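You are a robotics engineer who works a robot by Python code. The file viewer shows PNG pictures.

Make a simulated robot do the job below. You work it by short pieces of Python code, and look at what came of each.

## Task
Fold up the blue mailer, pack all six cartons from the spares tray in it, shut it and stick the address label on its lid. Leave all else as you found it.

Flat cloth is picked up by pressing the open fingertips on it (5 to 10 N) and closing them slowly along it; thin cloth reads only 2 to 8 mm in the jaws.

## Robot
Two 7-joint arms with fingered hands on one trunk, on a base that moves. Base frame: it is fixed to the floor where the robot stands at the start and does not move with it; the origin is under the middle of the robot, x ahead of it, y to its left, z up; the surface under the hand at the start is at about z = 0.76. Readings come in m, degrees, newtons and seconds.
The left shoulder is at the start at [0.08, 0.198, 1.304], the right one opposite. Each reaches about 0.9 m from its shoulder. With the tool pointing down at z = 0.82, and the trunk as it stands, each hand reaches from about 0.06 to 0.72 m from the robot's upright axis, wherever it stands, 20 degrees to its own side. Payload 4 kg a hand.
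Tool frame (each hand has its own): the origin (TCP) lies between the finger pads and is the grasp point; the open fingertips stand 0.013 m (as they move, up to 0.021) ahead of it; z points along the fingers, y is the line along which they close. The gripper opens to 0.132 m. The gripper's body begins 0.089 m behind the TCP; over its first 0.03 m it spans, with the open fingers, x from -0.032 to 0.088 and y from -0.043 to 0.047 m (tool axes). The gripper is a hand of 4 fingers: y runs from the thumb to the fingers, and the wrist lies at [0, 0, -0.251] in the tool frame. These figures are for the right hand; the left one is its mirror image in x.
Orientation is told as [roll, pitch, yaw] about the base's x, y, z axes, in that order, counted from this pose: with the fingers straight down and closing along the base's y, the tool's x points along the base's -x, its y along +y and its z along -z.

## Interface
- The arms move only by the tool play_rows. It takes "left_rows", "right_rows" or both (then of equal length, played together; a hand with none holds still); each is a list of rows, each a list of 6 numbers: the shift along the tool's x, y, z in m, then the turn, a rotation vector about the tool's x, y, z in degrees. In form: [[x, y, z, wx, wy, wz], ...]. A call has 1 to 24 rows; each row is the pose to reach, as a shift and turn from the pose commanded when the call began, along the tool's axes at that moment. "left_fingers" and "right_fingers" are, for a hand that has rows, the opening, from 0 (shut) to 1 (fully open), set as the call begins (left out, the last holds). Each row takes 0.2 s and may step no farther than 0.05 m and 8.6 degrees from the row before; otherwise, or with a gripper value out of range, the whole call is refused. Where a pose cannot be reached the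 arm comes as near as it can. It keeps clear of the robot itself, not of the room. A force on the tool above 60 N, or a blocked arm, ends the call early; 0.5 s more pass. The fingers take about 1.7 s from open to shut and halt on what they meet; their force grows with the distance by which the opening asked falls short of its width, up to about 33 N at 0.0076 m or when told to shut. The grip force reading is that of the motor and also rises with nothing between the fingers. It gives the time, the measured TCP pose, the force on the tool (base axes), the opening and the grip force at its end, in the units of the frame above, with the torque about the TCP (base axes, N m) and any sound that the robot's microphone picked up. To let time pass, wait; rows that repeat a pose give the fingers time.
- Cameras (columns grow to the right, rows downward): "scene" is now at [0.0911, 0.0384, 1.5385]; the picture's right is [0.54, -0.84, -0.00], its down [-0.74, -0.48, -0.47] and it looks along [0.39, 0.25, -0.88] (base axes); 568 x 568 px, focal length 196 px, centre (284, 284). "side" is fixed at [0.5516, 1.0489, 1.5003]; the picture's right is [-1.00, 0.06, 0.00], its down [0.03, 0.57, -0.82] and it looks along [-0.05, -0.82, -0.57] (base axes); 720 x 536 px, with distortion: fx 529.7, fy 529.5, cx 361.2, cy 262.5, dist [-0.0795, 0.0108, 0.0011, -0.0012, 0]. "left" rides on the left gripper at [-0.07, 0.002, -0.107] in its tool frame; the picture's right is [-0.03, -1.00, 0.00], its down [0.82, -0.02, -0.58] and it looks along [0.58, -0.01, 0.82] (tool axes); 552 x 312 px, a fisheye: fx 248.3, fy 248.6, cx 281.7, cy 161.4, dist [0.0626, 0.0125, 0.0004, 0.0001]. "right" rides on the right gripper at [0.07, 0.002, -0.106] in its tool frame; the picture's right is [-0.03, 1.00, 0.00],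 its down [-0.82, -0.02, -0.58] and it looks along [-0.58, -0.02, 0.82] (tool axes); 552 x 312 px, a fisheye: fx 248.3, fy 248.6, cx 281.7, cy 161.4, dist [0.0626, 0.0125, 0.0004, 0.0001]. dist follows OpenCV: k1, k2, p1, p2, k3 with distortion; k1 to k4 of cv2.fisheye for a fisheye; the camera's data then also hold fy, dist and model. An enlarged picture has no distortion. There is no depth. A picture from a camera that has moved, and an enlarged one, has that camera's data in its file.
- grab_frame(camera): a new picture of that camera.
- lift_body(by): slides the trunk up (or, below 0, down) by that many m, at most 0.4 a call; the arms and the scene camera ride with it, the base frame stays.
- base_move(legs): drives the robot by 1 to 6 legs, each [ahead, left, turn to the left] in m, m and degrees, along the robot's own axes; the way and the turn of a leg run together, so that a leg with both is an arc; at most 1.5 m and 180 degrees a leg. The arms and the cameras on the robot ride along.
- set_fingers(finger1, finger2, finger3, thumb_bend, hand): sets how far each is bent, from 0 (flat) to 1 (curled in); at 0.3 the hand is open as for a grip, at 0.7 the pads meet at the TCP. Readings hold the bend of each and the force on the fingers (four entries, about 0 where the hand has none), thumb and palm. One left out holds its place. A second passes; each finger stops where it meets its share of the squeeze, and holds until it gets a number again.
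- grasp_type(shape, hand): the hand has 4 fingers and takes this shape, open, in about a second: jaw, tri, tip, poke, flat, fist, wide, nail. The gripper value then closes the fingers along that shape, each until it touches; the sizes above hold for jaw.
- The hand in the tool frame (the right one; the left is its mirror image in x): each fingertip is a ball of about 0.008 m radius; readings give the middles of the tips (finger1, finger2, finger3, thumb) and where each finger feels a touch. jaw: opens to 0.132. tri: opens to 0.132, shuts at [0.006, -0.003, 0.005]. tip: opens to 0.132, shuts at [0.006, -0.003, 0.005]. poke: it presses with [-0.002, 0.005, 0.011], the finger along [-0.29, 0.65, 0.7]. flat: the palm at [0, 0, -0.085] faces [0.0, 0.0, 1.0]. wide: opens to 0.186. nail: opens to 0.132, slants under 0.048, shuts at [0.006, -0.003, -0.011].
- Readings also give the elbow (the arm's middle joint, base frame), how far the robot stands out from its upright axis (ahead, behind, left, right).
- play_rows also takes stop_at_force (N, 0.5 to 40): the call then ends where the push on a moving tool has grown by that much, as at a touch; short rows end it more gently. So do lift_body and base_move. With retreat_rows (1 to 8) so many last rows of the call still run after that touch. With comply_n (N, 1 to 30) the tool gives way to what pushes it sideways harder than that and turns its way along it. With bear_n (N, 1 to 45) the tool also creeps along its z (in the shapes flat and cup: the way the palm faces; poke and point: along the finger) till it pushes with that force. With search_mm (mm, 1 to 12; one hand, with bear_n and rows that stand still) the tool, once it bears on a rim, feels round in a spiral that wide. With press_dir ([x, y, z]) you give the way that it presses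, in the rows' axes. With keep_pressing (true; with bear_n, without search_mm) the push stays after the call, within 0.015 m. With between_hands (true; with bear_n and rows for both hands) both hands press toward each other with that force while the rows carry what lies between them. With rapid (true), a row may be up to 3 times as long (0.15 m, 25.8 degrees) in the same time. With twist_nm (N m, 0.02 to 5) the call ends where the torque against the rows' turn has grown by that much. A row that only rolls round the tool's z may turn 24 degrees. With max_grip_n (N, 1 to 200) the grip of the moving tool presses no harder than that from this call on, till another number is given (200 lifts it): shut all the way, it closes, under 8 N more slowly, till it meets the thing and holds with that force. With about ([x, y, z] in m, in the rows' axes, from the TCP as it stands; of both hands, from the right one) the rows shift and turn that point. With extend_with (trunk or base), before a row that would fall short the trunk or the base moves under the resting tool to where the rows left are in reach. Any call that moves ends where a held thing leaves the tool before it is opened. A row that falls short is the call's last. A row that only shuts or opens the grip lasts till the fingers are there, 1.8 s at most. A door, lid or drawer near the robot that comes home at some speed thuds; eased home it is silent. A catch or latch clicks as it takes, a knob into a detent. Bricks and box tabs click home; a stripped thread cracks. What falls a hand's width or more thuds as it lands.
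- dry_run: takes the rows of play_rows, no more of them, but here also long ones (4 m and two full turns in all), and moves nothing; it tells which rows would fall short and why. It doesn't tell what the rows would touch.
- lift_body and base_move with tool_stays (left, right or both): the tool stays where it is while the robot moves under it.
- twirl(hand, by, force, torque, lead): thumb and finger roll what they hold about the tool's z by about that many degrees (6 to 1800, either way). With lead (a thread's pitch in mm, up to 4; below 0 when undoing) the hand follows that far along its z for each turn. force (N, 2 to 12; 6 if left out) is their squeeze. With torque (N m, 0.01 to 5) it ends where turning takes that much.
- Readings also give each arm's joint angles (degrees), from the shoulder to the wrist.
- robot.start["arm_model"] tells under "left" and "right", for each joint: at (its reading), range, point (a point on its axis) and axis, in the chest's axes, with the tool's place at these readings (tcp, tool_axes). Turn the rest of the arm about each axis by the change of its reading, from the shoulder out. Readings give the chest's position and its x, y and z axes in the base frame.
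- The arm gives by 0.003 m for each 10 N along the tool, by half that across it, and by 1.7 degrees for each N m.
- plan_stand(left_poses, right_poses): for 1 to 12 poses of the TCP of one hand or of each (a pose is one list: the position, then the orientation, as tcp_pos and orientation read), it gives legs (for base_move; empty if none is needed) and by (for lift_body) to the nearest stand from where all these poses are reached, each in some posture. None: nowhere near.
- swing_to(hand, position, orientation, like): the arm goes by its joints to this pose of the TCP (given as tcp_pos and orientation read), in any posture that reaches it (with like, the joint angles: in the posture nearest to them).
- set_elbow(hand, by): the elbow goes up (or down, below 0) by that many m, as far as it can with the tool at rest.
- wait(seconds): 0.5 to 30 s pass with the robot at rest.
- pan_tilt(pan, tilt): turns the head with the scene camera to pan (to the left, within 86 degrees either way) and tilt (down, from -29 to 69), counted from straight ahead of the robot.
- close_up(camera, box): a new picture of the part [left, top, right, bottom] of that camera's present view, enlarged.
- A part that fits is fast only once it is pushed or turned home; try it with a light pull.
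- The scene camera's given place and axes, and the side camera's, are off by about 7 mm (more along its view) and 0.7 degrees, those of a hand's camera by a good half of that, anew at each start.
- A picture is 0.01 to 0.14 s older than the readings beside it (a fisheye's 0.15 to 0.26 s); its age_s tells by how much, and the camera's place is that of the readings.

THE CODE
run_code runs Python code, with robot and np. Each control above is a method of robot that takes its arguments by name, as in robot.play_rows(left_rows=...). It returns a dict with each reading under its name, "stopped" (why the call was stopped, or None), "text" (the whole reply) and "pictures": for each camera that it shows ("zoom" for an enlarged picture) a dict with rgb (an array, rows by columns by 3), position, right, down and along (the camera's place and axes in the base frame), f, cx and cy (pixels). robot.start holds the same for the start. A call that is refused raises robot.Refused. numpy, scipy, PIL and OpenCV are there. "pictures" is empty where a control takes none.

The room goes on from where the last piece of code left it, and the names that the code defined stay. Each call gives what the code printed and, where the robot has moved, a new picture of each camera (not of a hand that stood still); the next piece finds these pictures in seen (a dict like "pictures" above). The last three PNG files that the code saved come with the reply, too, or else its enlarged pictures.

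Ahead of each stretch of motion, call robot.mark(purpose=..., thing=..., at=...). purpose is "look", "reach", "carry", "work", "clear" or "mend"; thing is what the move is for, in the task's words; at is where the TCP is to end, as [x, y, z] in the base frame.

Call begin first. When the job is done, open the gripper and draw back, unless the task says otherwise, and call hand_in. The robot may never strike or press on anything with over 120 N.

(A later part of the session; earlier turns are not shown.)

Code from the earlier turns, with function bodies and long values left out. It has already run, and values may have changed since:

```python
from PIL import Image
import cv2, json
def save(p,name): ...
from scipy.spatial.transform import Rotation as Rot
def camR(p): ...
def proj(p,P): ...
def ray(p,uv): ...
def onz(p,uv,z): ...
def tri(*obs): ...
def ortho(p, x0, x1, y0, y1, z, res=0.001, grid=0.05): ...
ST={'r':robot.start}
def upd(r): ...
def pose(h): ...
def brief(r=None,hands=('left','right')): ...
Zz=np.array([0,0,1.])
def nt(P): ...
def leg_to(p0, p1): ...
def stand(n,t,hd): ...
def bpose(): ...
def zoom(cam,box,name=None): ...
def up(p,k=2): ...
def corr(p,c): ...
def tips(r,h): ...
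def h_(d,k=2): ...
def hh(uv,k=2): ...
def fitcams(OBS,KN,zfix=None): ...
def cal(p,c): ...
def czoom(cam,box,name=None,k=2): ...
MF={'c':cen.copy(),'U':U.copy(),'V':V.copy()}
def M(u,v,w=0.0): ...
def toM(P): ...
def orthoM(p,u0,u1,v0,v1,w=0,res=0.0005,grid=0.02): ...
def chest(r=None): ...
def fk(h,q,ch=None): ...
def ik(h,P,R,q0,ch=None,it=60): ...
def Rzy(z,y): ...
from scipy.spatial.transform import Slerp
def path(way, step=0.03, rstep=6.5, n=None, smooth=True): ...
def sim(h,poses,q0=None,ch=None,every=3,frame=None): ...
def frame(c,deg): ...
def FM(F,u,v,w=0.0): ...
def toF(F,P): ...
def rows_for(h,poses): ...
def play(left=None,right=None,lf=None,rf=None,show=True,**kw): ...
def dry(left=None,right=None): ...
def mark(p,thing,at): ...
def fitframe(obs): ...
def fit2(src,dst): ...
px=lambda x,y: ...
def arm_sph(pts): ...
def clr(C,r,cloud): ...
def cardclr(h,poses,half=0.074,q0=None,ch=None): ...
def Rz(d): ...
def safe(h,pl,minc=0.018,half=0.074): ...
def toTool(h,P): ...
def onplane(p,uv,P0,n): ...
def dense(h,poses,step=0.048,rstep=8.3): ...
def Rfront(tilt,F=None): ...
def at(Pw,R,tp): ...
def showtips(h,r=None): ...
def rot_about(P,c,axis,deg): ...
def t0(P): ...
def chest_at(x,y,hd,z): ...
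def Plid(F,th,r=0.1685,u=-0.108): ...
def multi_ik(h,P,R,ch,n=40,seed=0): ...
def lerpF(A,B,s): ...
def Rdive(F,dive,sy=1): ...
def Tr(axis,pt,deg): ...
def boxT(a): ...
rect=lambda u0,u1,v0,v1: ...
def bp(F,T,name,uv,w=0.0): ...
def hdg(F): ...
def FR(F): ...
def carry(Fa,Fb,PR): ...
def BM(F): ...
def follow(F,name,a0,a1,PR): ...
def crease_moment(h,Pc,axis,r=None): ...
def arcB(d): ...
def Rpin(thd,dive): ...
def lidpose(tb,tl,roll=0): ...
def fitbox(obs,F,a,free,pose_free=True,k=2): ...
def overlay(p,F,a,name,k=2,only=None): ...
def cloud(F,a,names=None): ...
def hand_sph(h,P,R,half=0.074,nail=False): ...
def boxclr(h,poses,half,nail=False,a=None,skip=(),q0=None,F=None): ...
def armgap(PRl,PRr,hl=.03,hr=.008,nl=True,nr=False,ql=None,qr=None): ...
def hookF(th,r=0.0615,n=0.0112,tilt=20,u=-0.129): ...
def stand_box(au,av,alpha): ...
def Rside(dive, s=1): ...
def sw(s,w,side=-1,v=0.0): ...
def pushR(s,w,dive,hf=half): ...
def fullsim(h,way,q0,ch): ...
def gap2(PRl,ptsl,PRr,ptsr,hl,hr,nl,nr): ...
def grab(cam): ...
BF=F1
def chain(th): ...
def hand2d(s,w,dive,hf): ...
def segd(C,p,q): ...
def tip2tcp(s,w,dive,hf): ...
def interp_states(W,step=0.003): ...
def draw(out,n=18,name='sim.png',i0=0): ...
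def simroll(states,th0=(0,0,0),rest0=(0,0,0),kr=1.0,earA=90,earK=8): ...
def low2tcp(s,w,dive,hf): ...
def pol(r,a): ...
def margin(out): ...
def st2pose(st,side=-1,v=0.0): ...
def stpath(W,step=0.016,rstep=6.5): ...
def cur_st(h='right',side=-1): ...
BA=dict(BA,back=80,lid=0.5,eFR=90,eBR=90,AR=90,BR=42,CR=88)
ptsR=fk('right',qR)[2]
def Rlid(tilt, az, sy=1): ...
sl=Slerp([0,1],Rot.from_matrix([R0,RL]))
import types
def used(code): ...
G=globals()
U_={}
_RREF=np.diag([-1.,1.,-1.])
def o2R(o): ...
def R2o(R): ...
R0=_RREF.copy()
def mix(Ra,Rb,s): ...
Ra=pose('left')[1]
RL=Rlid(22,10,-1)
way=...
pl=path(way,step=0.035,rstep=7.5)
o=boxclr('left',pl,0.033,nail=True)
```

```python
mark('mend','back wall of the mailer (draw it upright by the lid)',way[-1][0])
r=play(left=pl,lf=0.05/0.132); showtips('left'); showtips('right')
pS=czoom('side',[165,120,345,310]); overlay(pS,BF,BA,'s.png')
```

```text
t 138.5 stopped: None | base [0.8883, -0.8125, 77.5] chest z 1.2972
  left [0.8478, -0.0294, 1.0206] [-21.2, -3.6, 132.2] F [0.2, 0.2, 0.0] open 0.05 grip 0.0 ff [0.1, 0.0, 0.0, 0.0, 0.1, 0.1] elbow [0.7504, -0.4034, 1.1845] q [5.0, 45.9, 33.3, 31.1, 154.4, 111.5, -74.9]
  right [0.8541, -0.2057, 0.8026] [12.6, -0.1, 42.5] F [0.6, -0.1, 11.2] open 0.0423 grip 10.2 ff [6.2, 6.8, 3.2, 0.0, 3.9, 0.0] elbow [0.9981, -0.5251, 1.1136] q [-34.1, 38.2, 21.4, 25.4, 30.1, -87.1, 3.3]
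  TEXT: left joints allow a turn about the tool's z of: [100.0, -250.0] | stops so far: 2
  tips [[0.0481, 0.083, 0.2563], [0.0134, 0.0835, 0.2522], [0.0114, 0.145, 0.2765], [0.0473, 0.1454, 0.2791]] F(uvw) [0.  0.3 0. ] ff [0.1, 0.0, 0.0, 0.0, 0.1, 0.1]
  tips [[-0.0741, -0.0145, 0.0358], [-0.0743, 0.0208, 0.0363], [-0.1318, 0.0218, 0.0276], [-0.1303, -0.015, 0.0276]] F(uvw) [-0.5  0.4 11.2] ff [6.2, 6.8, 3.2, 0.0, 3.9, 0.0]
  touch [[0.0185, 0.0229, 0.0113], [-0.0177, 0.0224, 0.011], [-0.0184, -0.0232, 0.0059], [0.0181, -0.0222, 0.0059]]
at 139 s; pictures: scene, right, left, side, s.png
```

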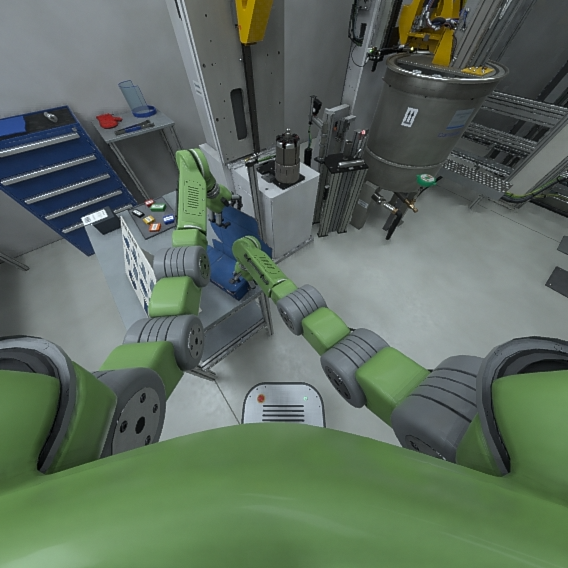

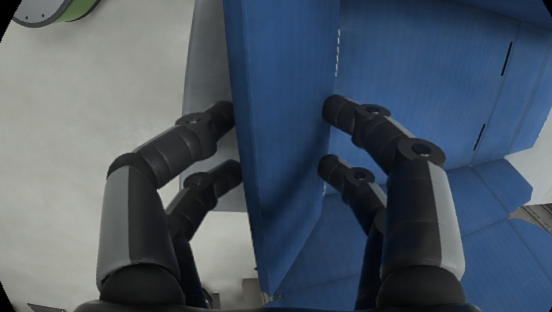

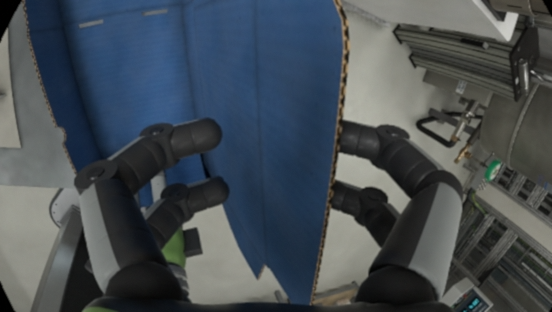

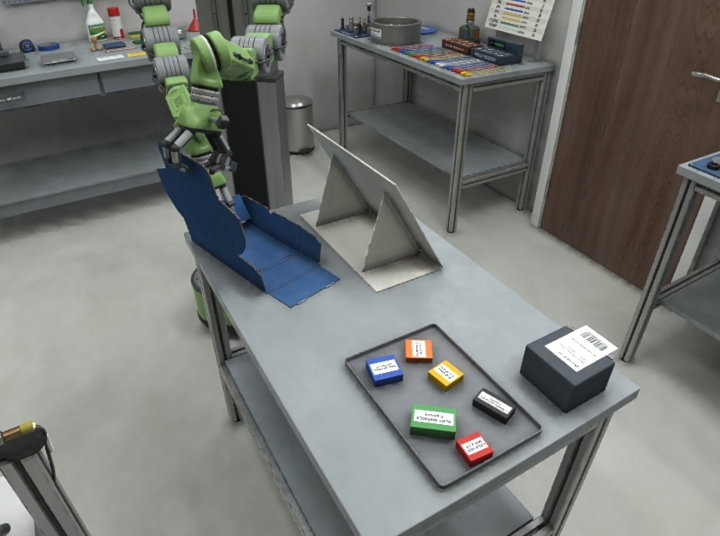

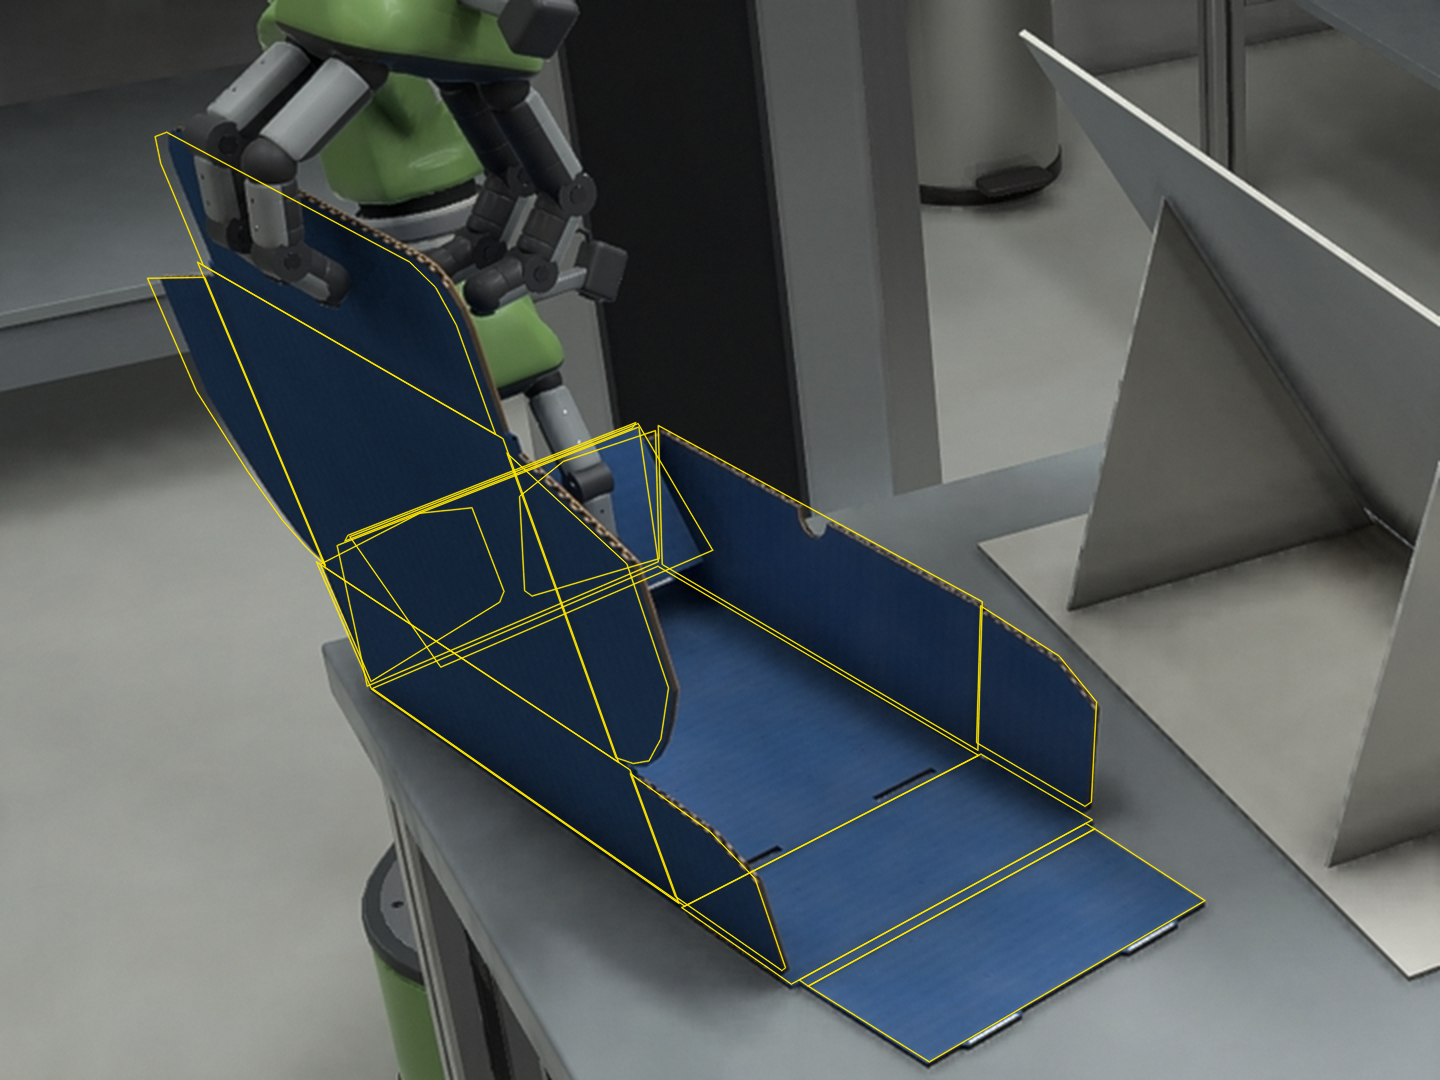

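```python
P_,R_=pose('left'); tgt=(P_-0.052*MF['V']+0.004*Zz,R_)
mark('mend','back wall of the mailer (draw it upright by the lid)',tgt[0])
r=play(left=path([pose('left'),tgt],n=6)); showtips('left'); showtips('right'); print(r['right_bend'])
pS=czoom('side',[165,120,345,310]); overlay(pS,BF,dict(BA,back=86),'s.png'); up(grab('right'),2).save('r.png')
```

```text
t 140.1 stopped: None | base [0.8883, -0.8125, 77.5] chest z 1.2972
  left [0.813, -0.0643, 1.0253] [-21.3, -3.9, 132.3] F [1.1, 0.2, 0.0] open 0.0501 grip 0.2 ff [0.0, 0.0, 0.4, 0.1, 0.4, 0.0] elbow [0.7333, -0.4275, 1.1558] q [8.2, 32.8, 45.4, 38.0, 150.5, 120.8, -81.7]
  right [0.8541, -0.2058, 0.8025] [12.5, -0.1, 42.5] F [0.1, -0.6, 11.9] open 0.0423 grip 9.7 ff [5.9, 6.6, 3.0, 0.0, 3.7, 0.0] elbow [0.9971, -0.5274, 1.1099] q [-34.1, 38.3, 21.4, 25.3, 30.0, -87.1, 3.3]
  TEXT: left joints allow a turn about the tool's z of: [90.0, -260.0] | stops so far: 2
  tips [[0.0457, 0.0337, 0.261], [0.011, 0.0343, 0.2567], [0.009, 0.0958, 0.2812], [0.0449, 0.0962, 0.2839]] F(uvw) [-0.6  0.9  0. ] ff [0.0, 0.0, 0.4, 0.1, 0.4, 0.0]
  touch [None, None, [0.0177, -0.0267, -0.0122], [-0.0179, -0.026, -0.0109]]
  tips [[-0.0742, -0.0146, 0.0356], [-0.0758, 0.0216, 0.0361], [-0.1319, 0.0217, 0.0275], [-0.1303, -0.0151, 0.0276]] F(uvw) [-0.5 -0.3 11.9] ff [5.9, 6.6, 3.0, 0.0, 3.7, 0.0]
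  touch [[0.0176, 0.0226, 0.0111], [-0.0178, 0.0231, 0.0108], [-0.0188, -0.0239, 0.0056], [0.0182, -0.0228, 0.0055]]
[0.57, 0.57, 0.57, 0.57]
at 140 s; pictures: scene, left, side, s.png, r.png
```

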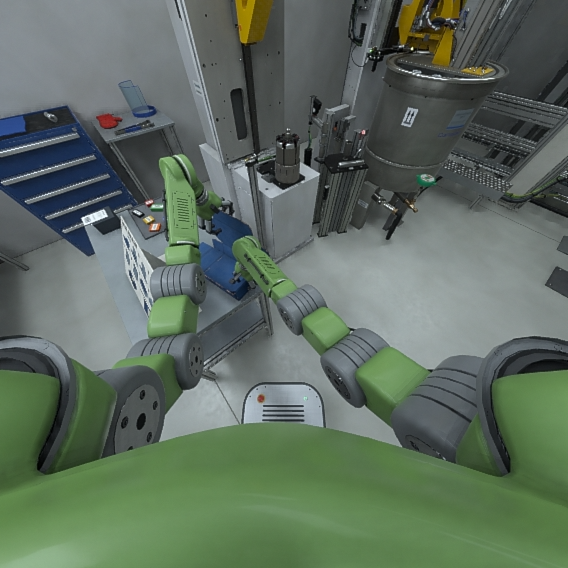

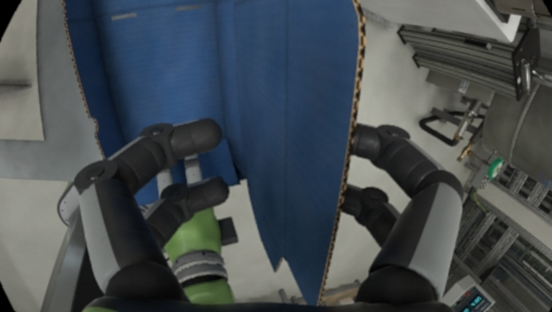

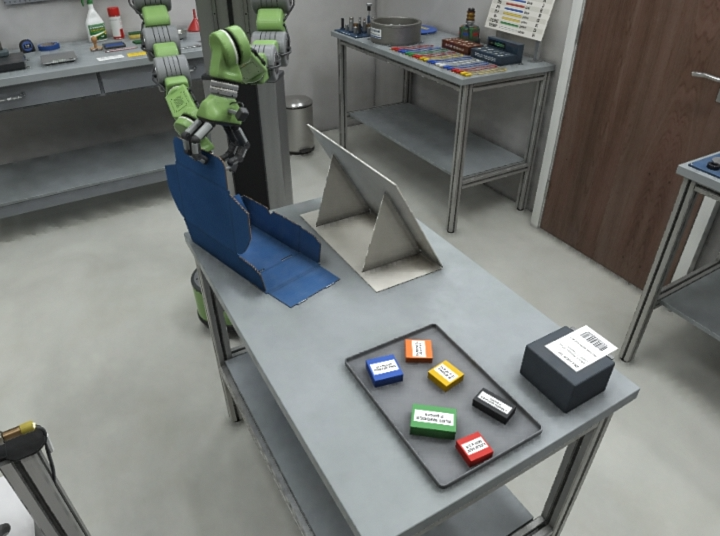

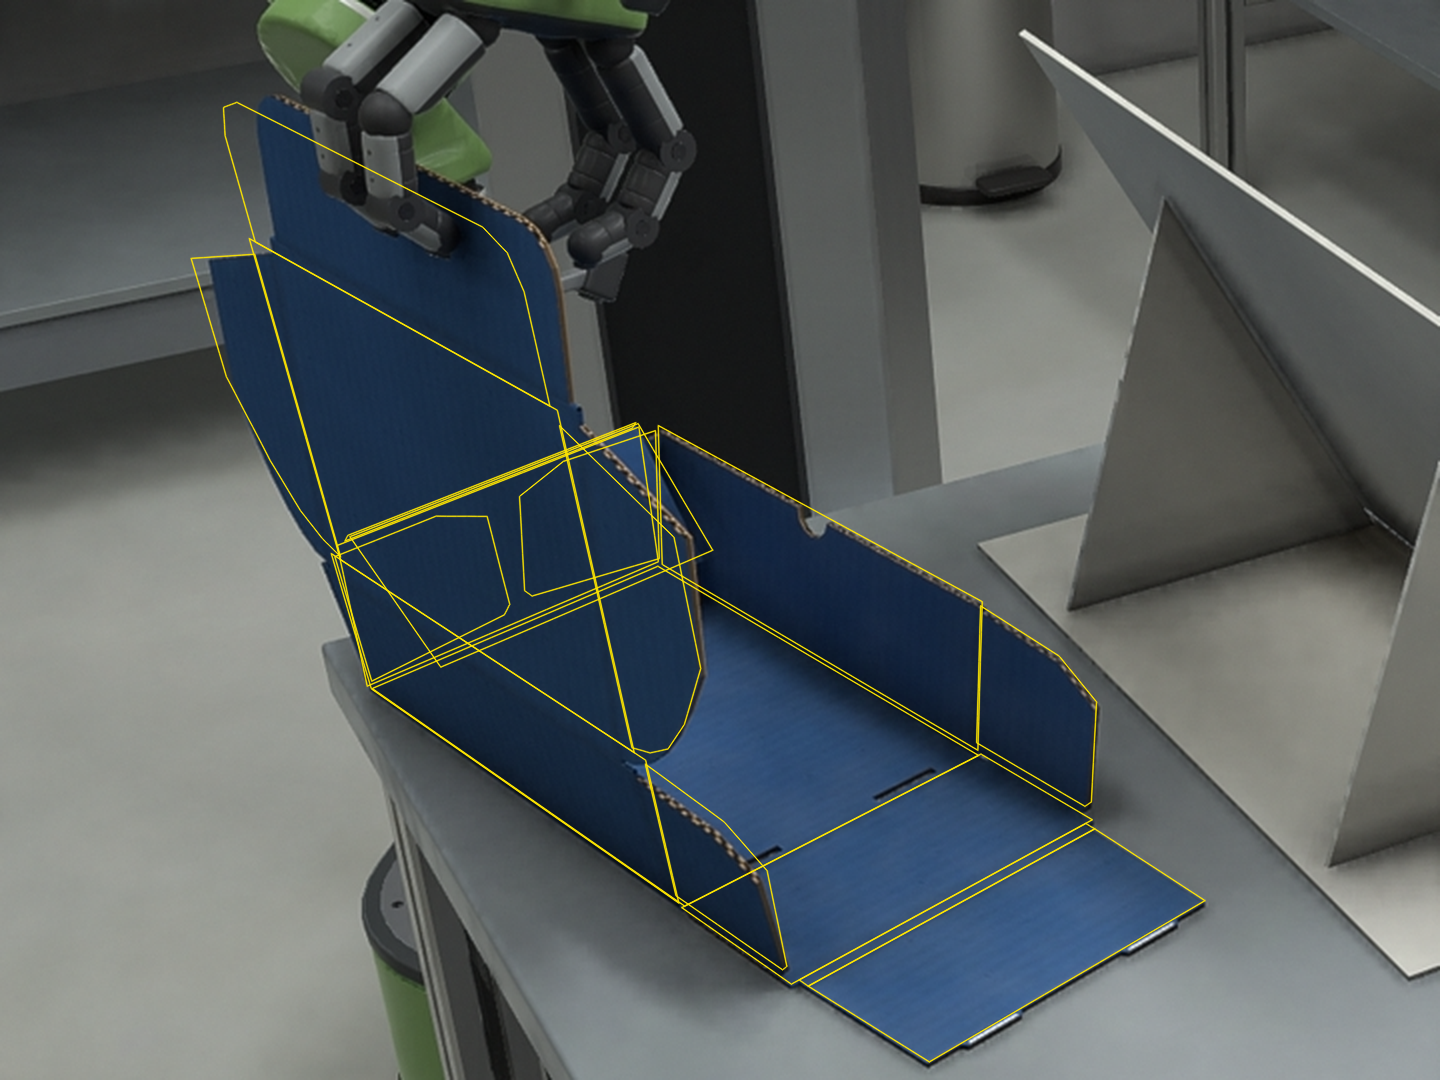

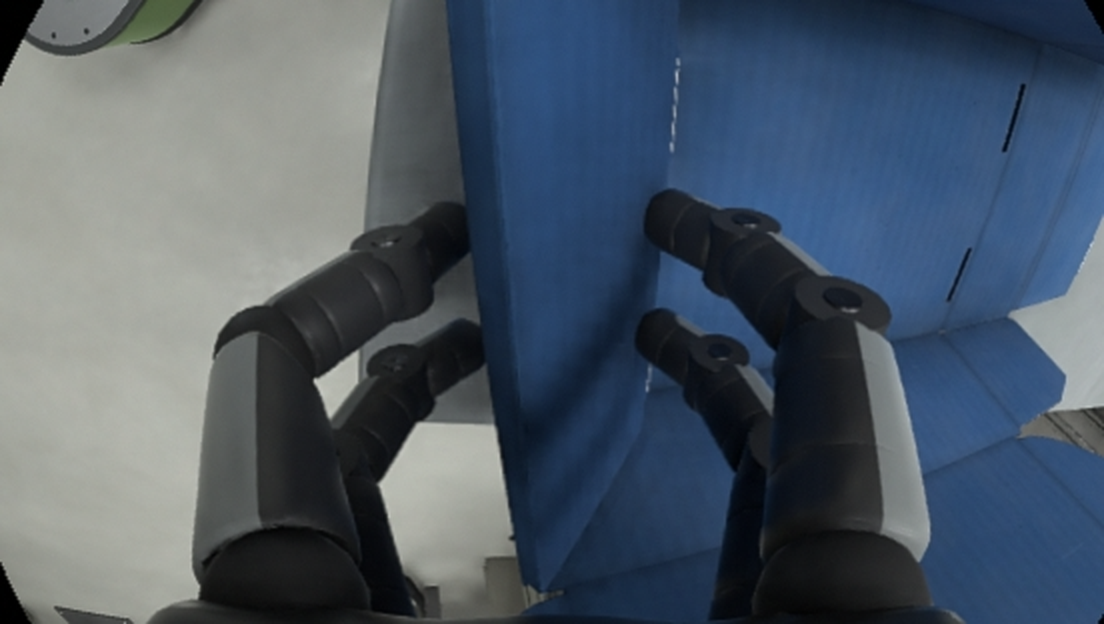

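```python
P_,R_=pose('right'); tgt=(P_+0.024*Zz,R_)
mark('mend','right inner panel (ease it off the ear)',tgt[0])
r=play(right=path([pose('right'),tgt],n=4),rf=0.25); showtips('left'); showtips('right'); print(r['right_bend'])
pS=czoom('side',[165,120,345,310]); overlay(pS,BF,dict(BA,back=86),'s.png'); up(grab('right'),2).save('r.png')
```

```text
t 142.1 stopped: None | base [0.8883, -0.8125, 77.5] chest z 1.2972
  left [0.8127, -0.0641, 1.0249] [-21.2, -3.7, 132.3] F [-0.2, -0.6, 0.4] open 0.05 grip 0.0 ff [0.0, 0.0, 0.1, 0.0, 0.0, 0.0] elbow [0.7336, -0.4313, 1.1579] q [8.2, 32.6, 45.8, 38.1, 150.3, 121.2, -81.9]
  right [0.8562, -0.2095, 0.8185] [11.8, 0.1, 42.5] F [-0.3, 0.0, 0.9] open 0.043 grip 0.0 ff [0.3, 0.7, 0.1, 0.1, 0.5, 0.1] elbow [1.0015, -0.5338, 1.1128] q [-34.1, 35.0, 26.5, 26.7, 31.8, -92.2, 5.7]
  TEXT: right joints allow a turn about the tool's z of: [170.0, -180.0] | stops so far: 2
  tips [[0.0461, 0.0336, 0.2606], [0.0114, 0.0342, 0.2564], [0.0094, 0.0958, 0.2808], [0.0453, 0.0961, 0.2834]] F(uvw) [-0.3 -0.6  0.4] ff [0.0, 0.0, 0.1, 0.0, 0.0, 0.0]
  tips [[-0.0729, -0.0163, 0.054], [-0.0729, 0.0199, 0.0545], [-0.1368, 0.0204, 0.0445], [-0.1384, -0.0179, 0.0434]] F(uvw) [ 0.2 -0.2  0.9] ff [0.3, 0.7, 0.1, 0.1, 0.5, 0.1]
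  touch [[0.0179, 0.0291, 0.0132], [-0.0192, 0.0292, 0.0134], None, [0.0193, -0.0236, 0.0067]]
[0.54, 0.54, 0.56, 0.56]
at 142 s; pictures: scene, right, side, s.png, r.png
```

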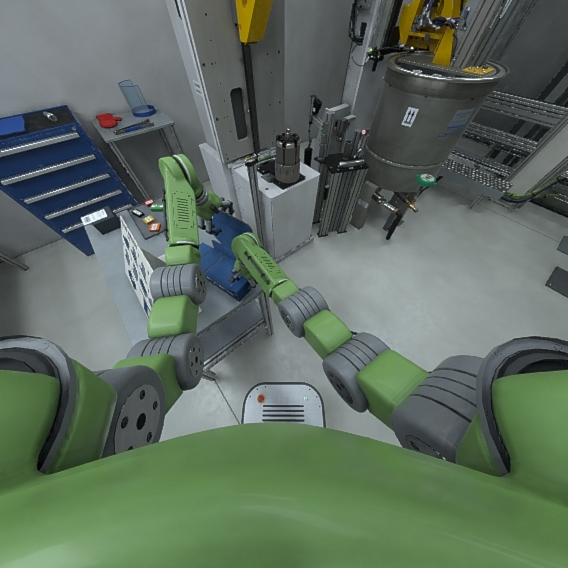

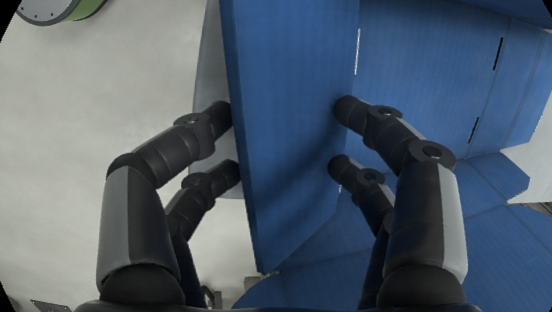

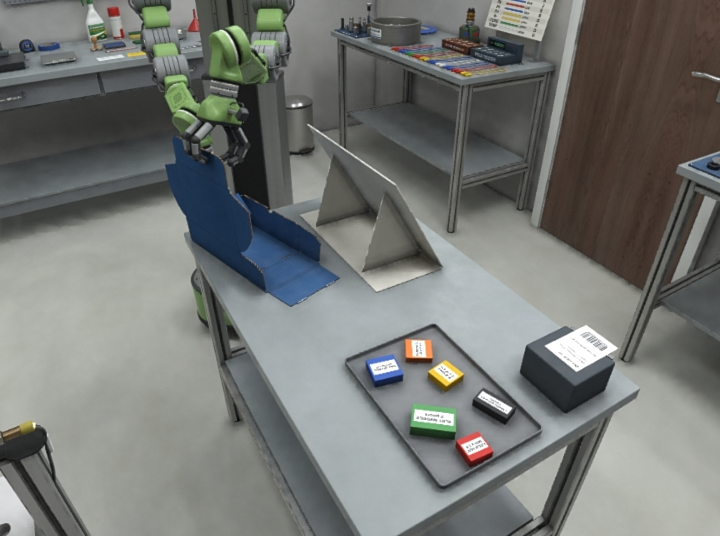

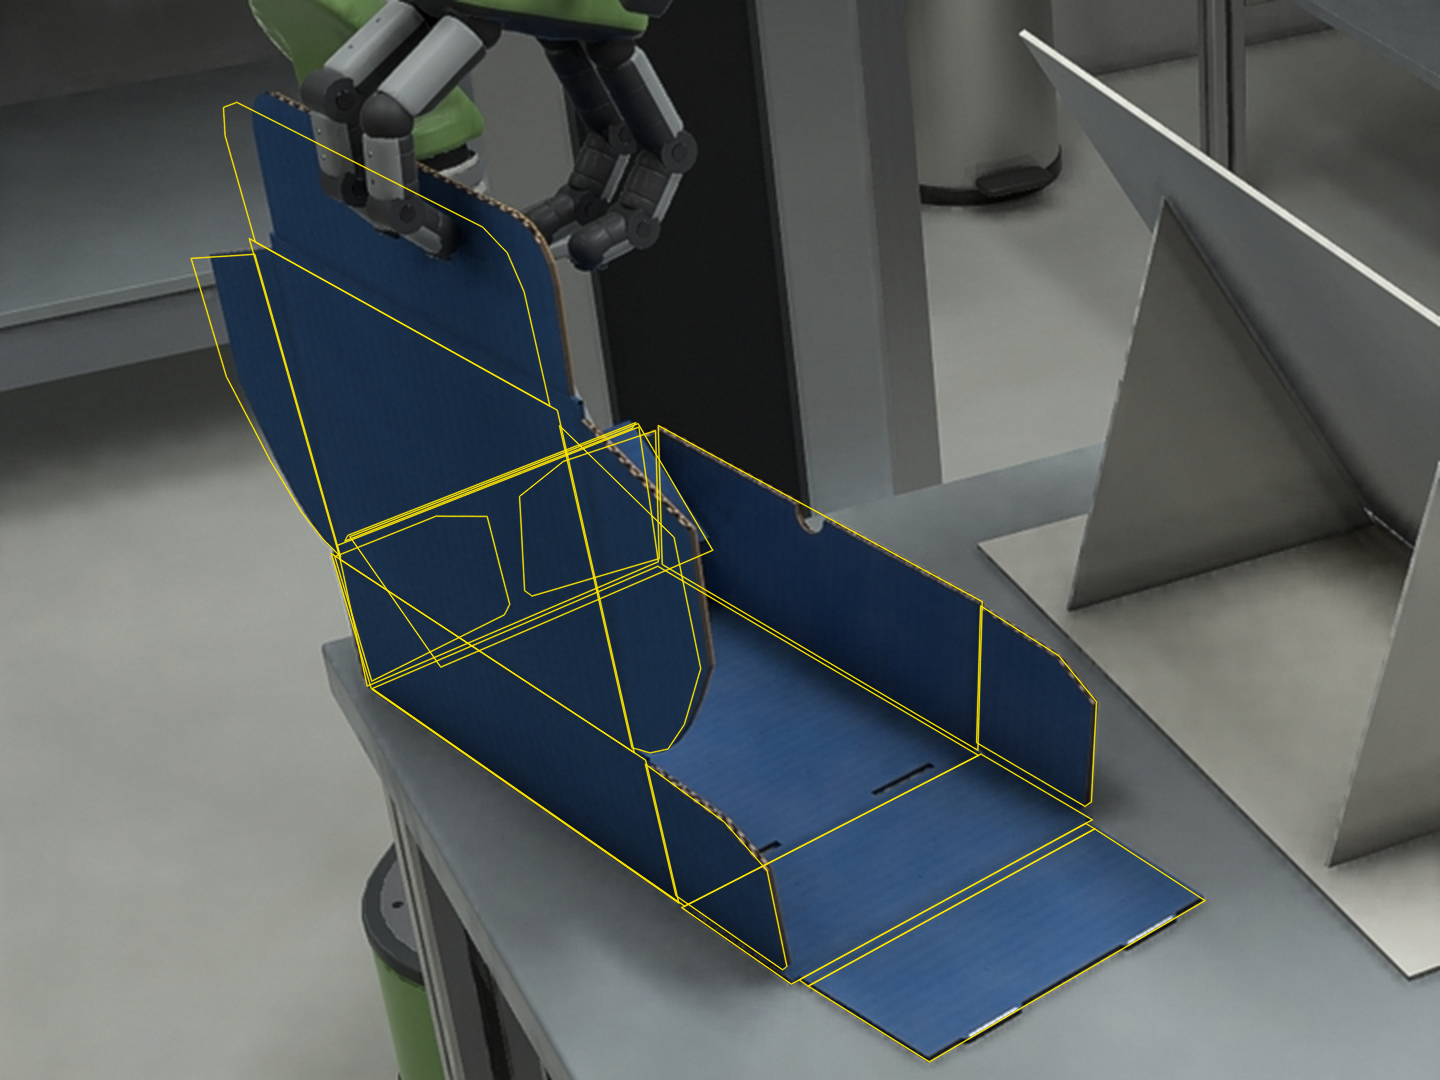

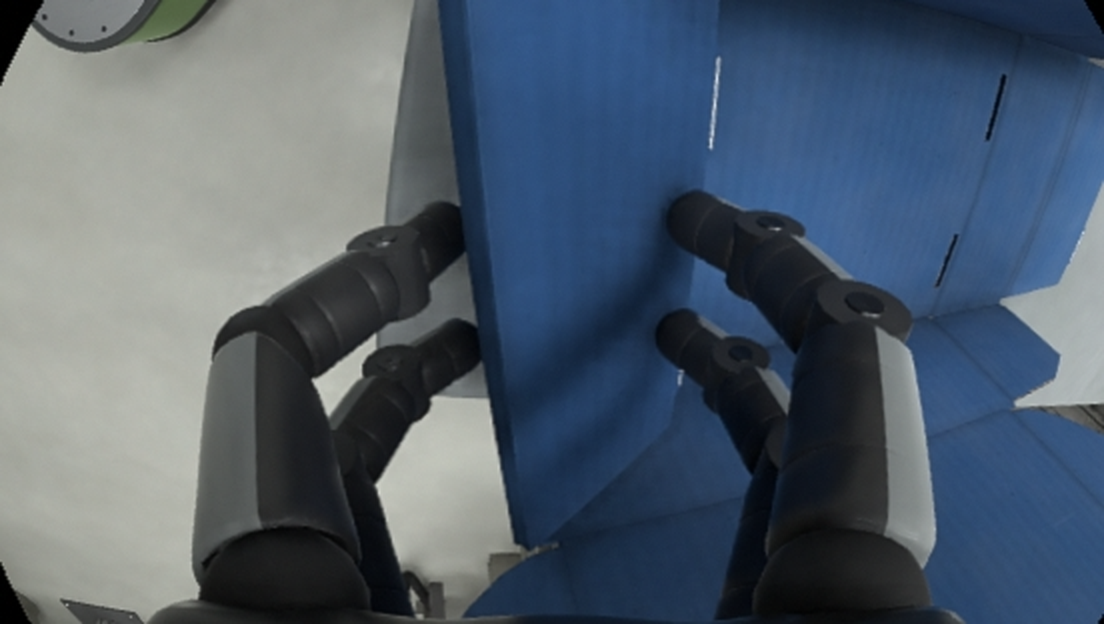

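```python
hf=0.032
tgt=st2pose(low2tcp(-0.0122,0.026,78,hf)); P_,R_=pose('left')
mark('work','press the right inner panel down, tabs into the slots',tgt[0])
r=play(right=path([pose('right'),tgt],n=4),left=path([pose('left'),(P_-0.012*MF['V'],R_)],n=2),stop_at_force=12); showtips('right'); print(r['right_bend'])
if not r['stopped'] and max(r['right_finger forces'][:2])<4:
    r=upd(robot.set_fingers(finger1=0.85,finger2=0.85,hand='right')); brief(); showtips('right'); print(r['right_bend'],r['right_fingertips']); print([l for l in r['text'].split('\n') if not l.startswith(('left','right'))])
pS=czoom('side',[165,120,345,310]); overlay(pS,BF,dict(BA,back=88),'s.png'); up(grab('right'),2).save('r.png')
```

```text
t 144.1 stopped: None | base [0.8883, -0.8125, 77.5] chest z 1.2972
  left [0.804, -0.0723, 1.0265] [-21.2, -3.7, 132.3] F [0.1, 0.4, 1.0] open 0.05 grip 0.1 ff [0.0, 0.0, 0.2, 0.1, 0.1, 0.0] elbow [0.7277, -0.4358, 1.1535] q [9.0, 30.2, 48.0, 39.3, 149.5, 123.0, -83.4]
  right [0.8537, -0.2102, 0.8025] [11.8, 0.1, 42.5] F [0.6, -0.4, 1.0] open 0.0428 grip 0.1 ff [0.1, 0.6, 0.0, 0.0, 0.0, 0.0] elbow [0.9992, -0.534, 1.1081] q [-34.3, 36.6, 23.2, 25.7, 30.4, -88.6, 4.2]
  TEXT: left joints allow a turn about the tool's z of: [90.0, -260.0] | right joints allow a turn about the tool's z of: [170.0, -180.0] | stops so far: 2
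  tips [[-0.0717, -0.0186, 0.038], [-0.0727, 0.0177, 0.0379], [-0.1356, 0.018, 0.0285], [-0.1369, -0.019, 0.027]] F(uvw) [-0.7  0.2  1. ] ff [0.1, 0.6, 0.0, 0.0, 0.0, 0.0]
  touch [None, [-0.0189, 0.0274, 0.012], None, None]
[0.54, 0.54, 0.56, 0.56]
t 145.2 stopped: None | base [0.8883, -0.8125, 77.5] chest z 1.2972
  left [0.8039, -0.0723, 1.0265] [-21.2, -3.7, 132.3] F [0.5, 0.4, 0.7] open 0.05 grip 0.0 ff [0.0, 0.0, 0.1, 0.0, 0.1, 0.0] elbow [0.7277, -0.4358, 1.1535] q [9.0, 30.2, 47.9, 39.3, 149.5, 123.0, -83.4]
  right [0.8516, -0.2107, 0.8031] [11.7, 0.1, 42.4] F [0.8, 0.1, 1.9] open 0.0313 grip 6.7 ff [6.5, 0.3, 2.3, 0.0, 4.2, 0.0] elbow [0.9989, -0.5294, 1.1118] q [-34.4, 36.7, 23.3, 25.6, 30.4, -88.8, 4.5]
  tips [[-0.0937, -0.0202, 0.0387], [-0.0891, 0.0162, 0.0369], [-0.1379, 0.0155, 0.0277], [-0.1392, -0.0201, 0.0261]] F(uvw) [-0.5  0.7  1.9] ff [6.5, 0.3, 2.3, 0.0, 4.2, 0.0]
  touch [[0.0179, 0.0069, 0.0051], [-0.0186, 0.0083, 0.0093], [-0.0177, -0.0275, 0.007], [0.0174, -0.0288, 0.0063]]
[0.69, 0.65, 0.54, 0.54] [[0.0183, 0.0117, 0.0034], [-0.0181, 0.0159, 0.006], [-0.0174, -0.0338, 0.0051], [0.0182, -0.0354, 0.0065]]
['time_s: 145.2', 'trunk travel left (down, up): [-0.707, 0.133]', 'robot x, y, heading: [0.8883, -0.8125, 77.5]', 'stands out: [0.763, 0.275, 0.349, 0.29]', 'chest position: [0.884, -0.807, 1.2972]', 'chest axes: [[0.2218, 0.9751, -0.0031], [-0.9751, 0.2218, -0.0013], [-0.0005, 0.0033, 1.0]]', 'head pan, tilt: [0.0, 58.1]', 'stops so far: 2']
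at 145 s; pictures: scene, right, left, side, s.png, r.png
```

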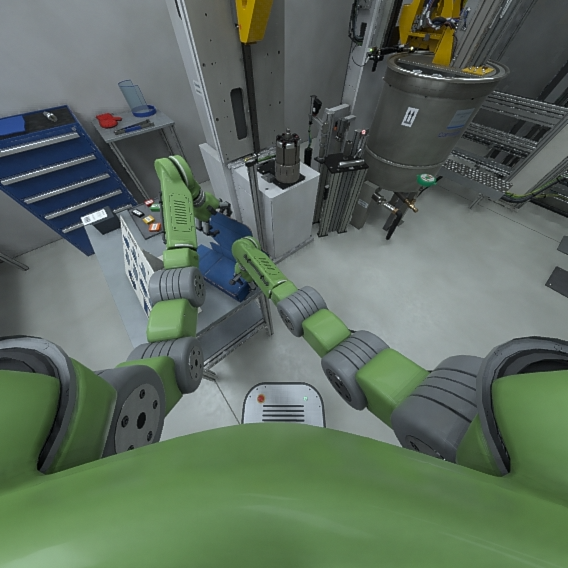

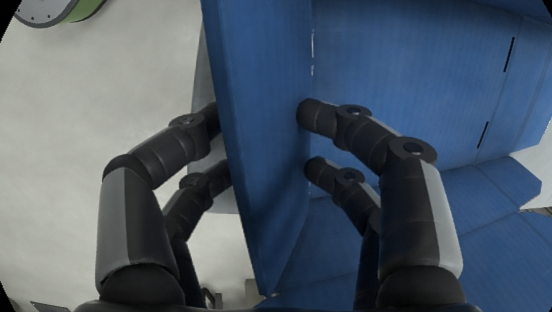

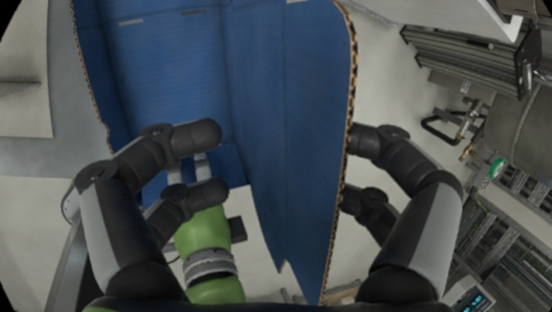

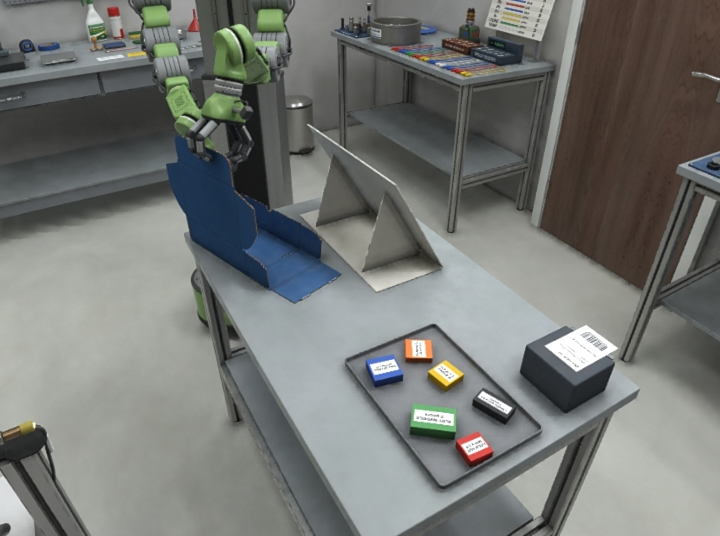

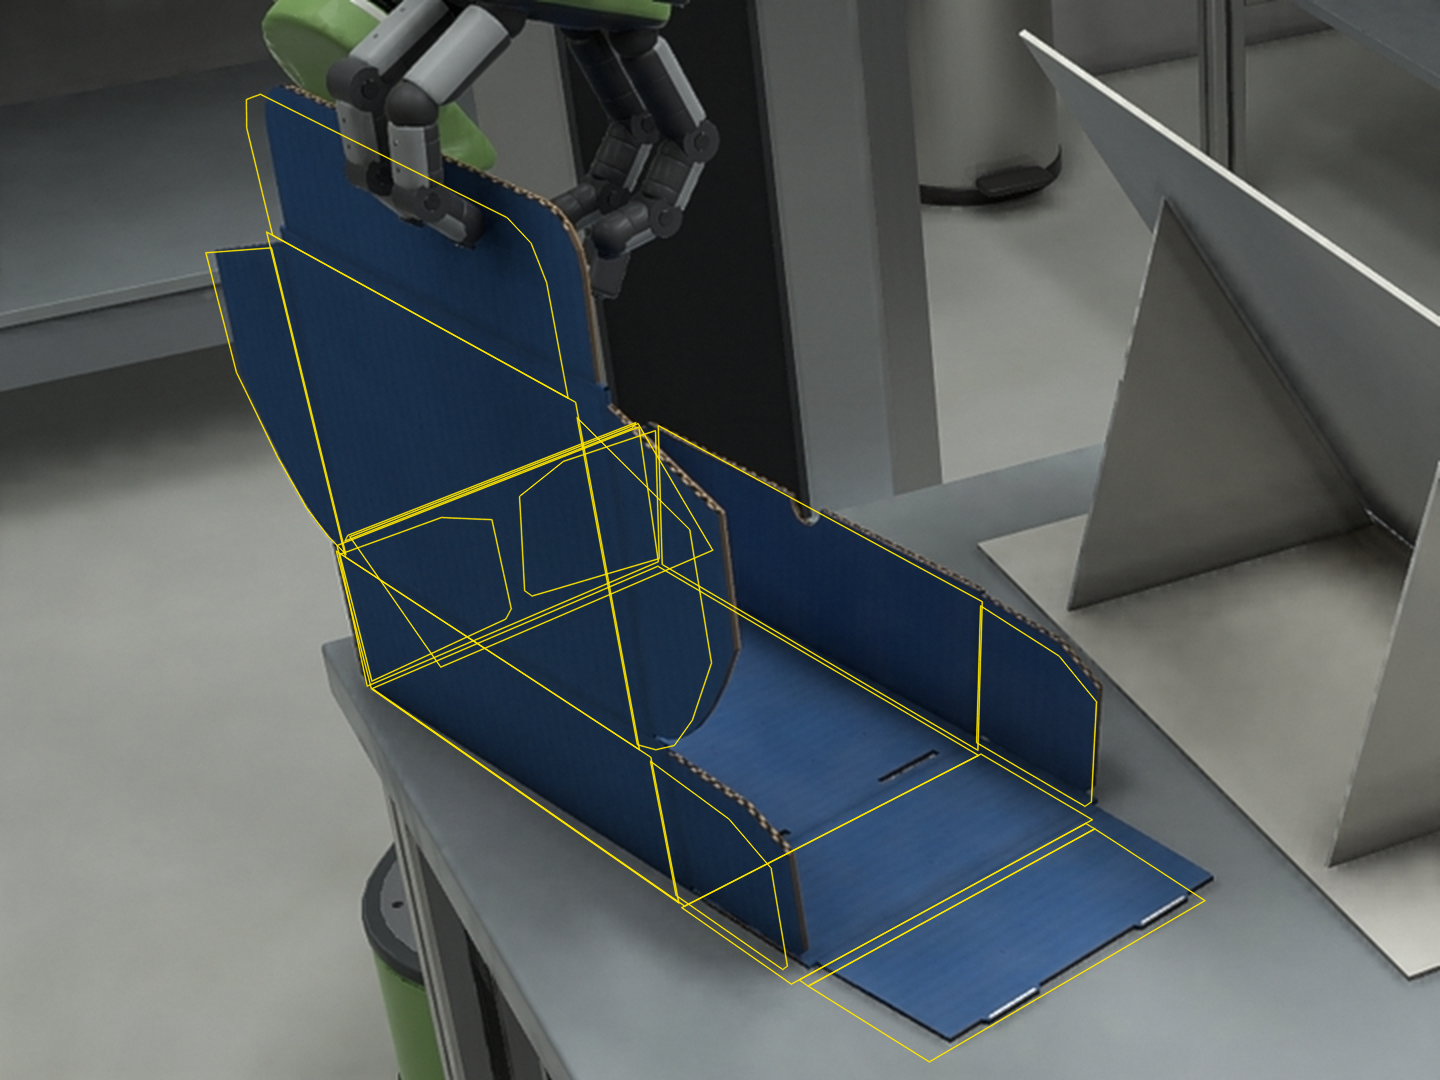

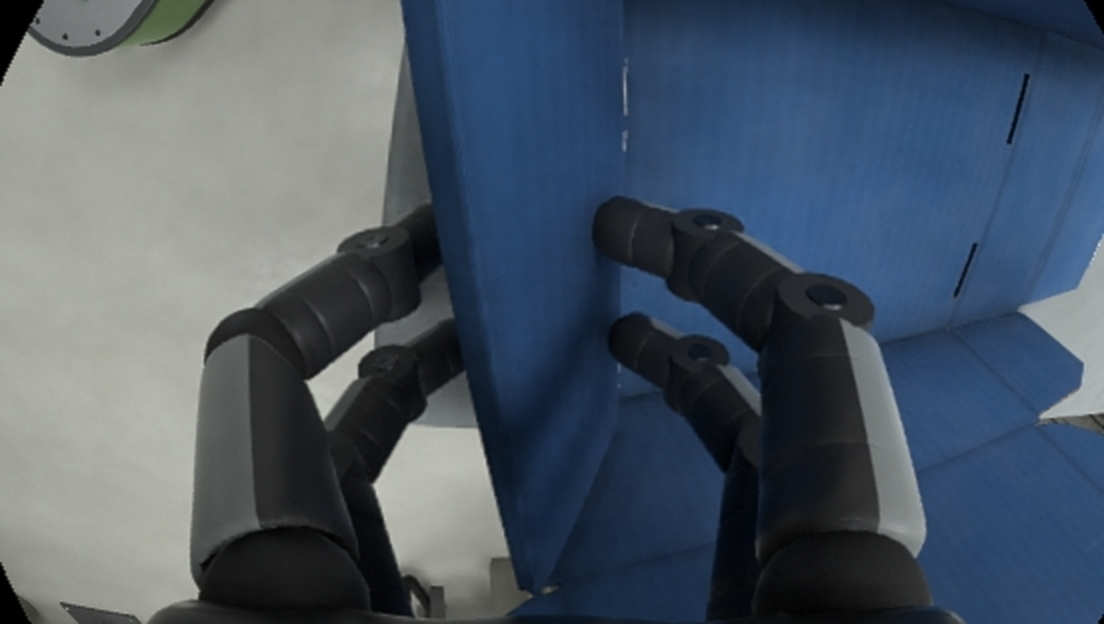

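```python
pR=grab('right'); im=np.ascontiguousarray(np.array(up(pR,2)))
for t_ in tips(ST['r'],'right'):
    uv=(proj(pR,t_)[0]+.5)*2-.5; cv2.circle(im,(int(uv[0]),int(uv[1])),4,(255,0,0),-1)
Image.fromarray(im).save('r.png')
pC=czoom('scene',[210,255,270,315],'c.png')
pL=zoom('left',[120,120,280,260]); up(pL,2).save('l.png')
```

```text
at 145 s; pictures: r.png, c.png, l.png
```

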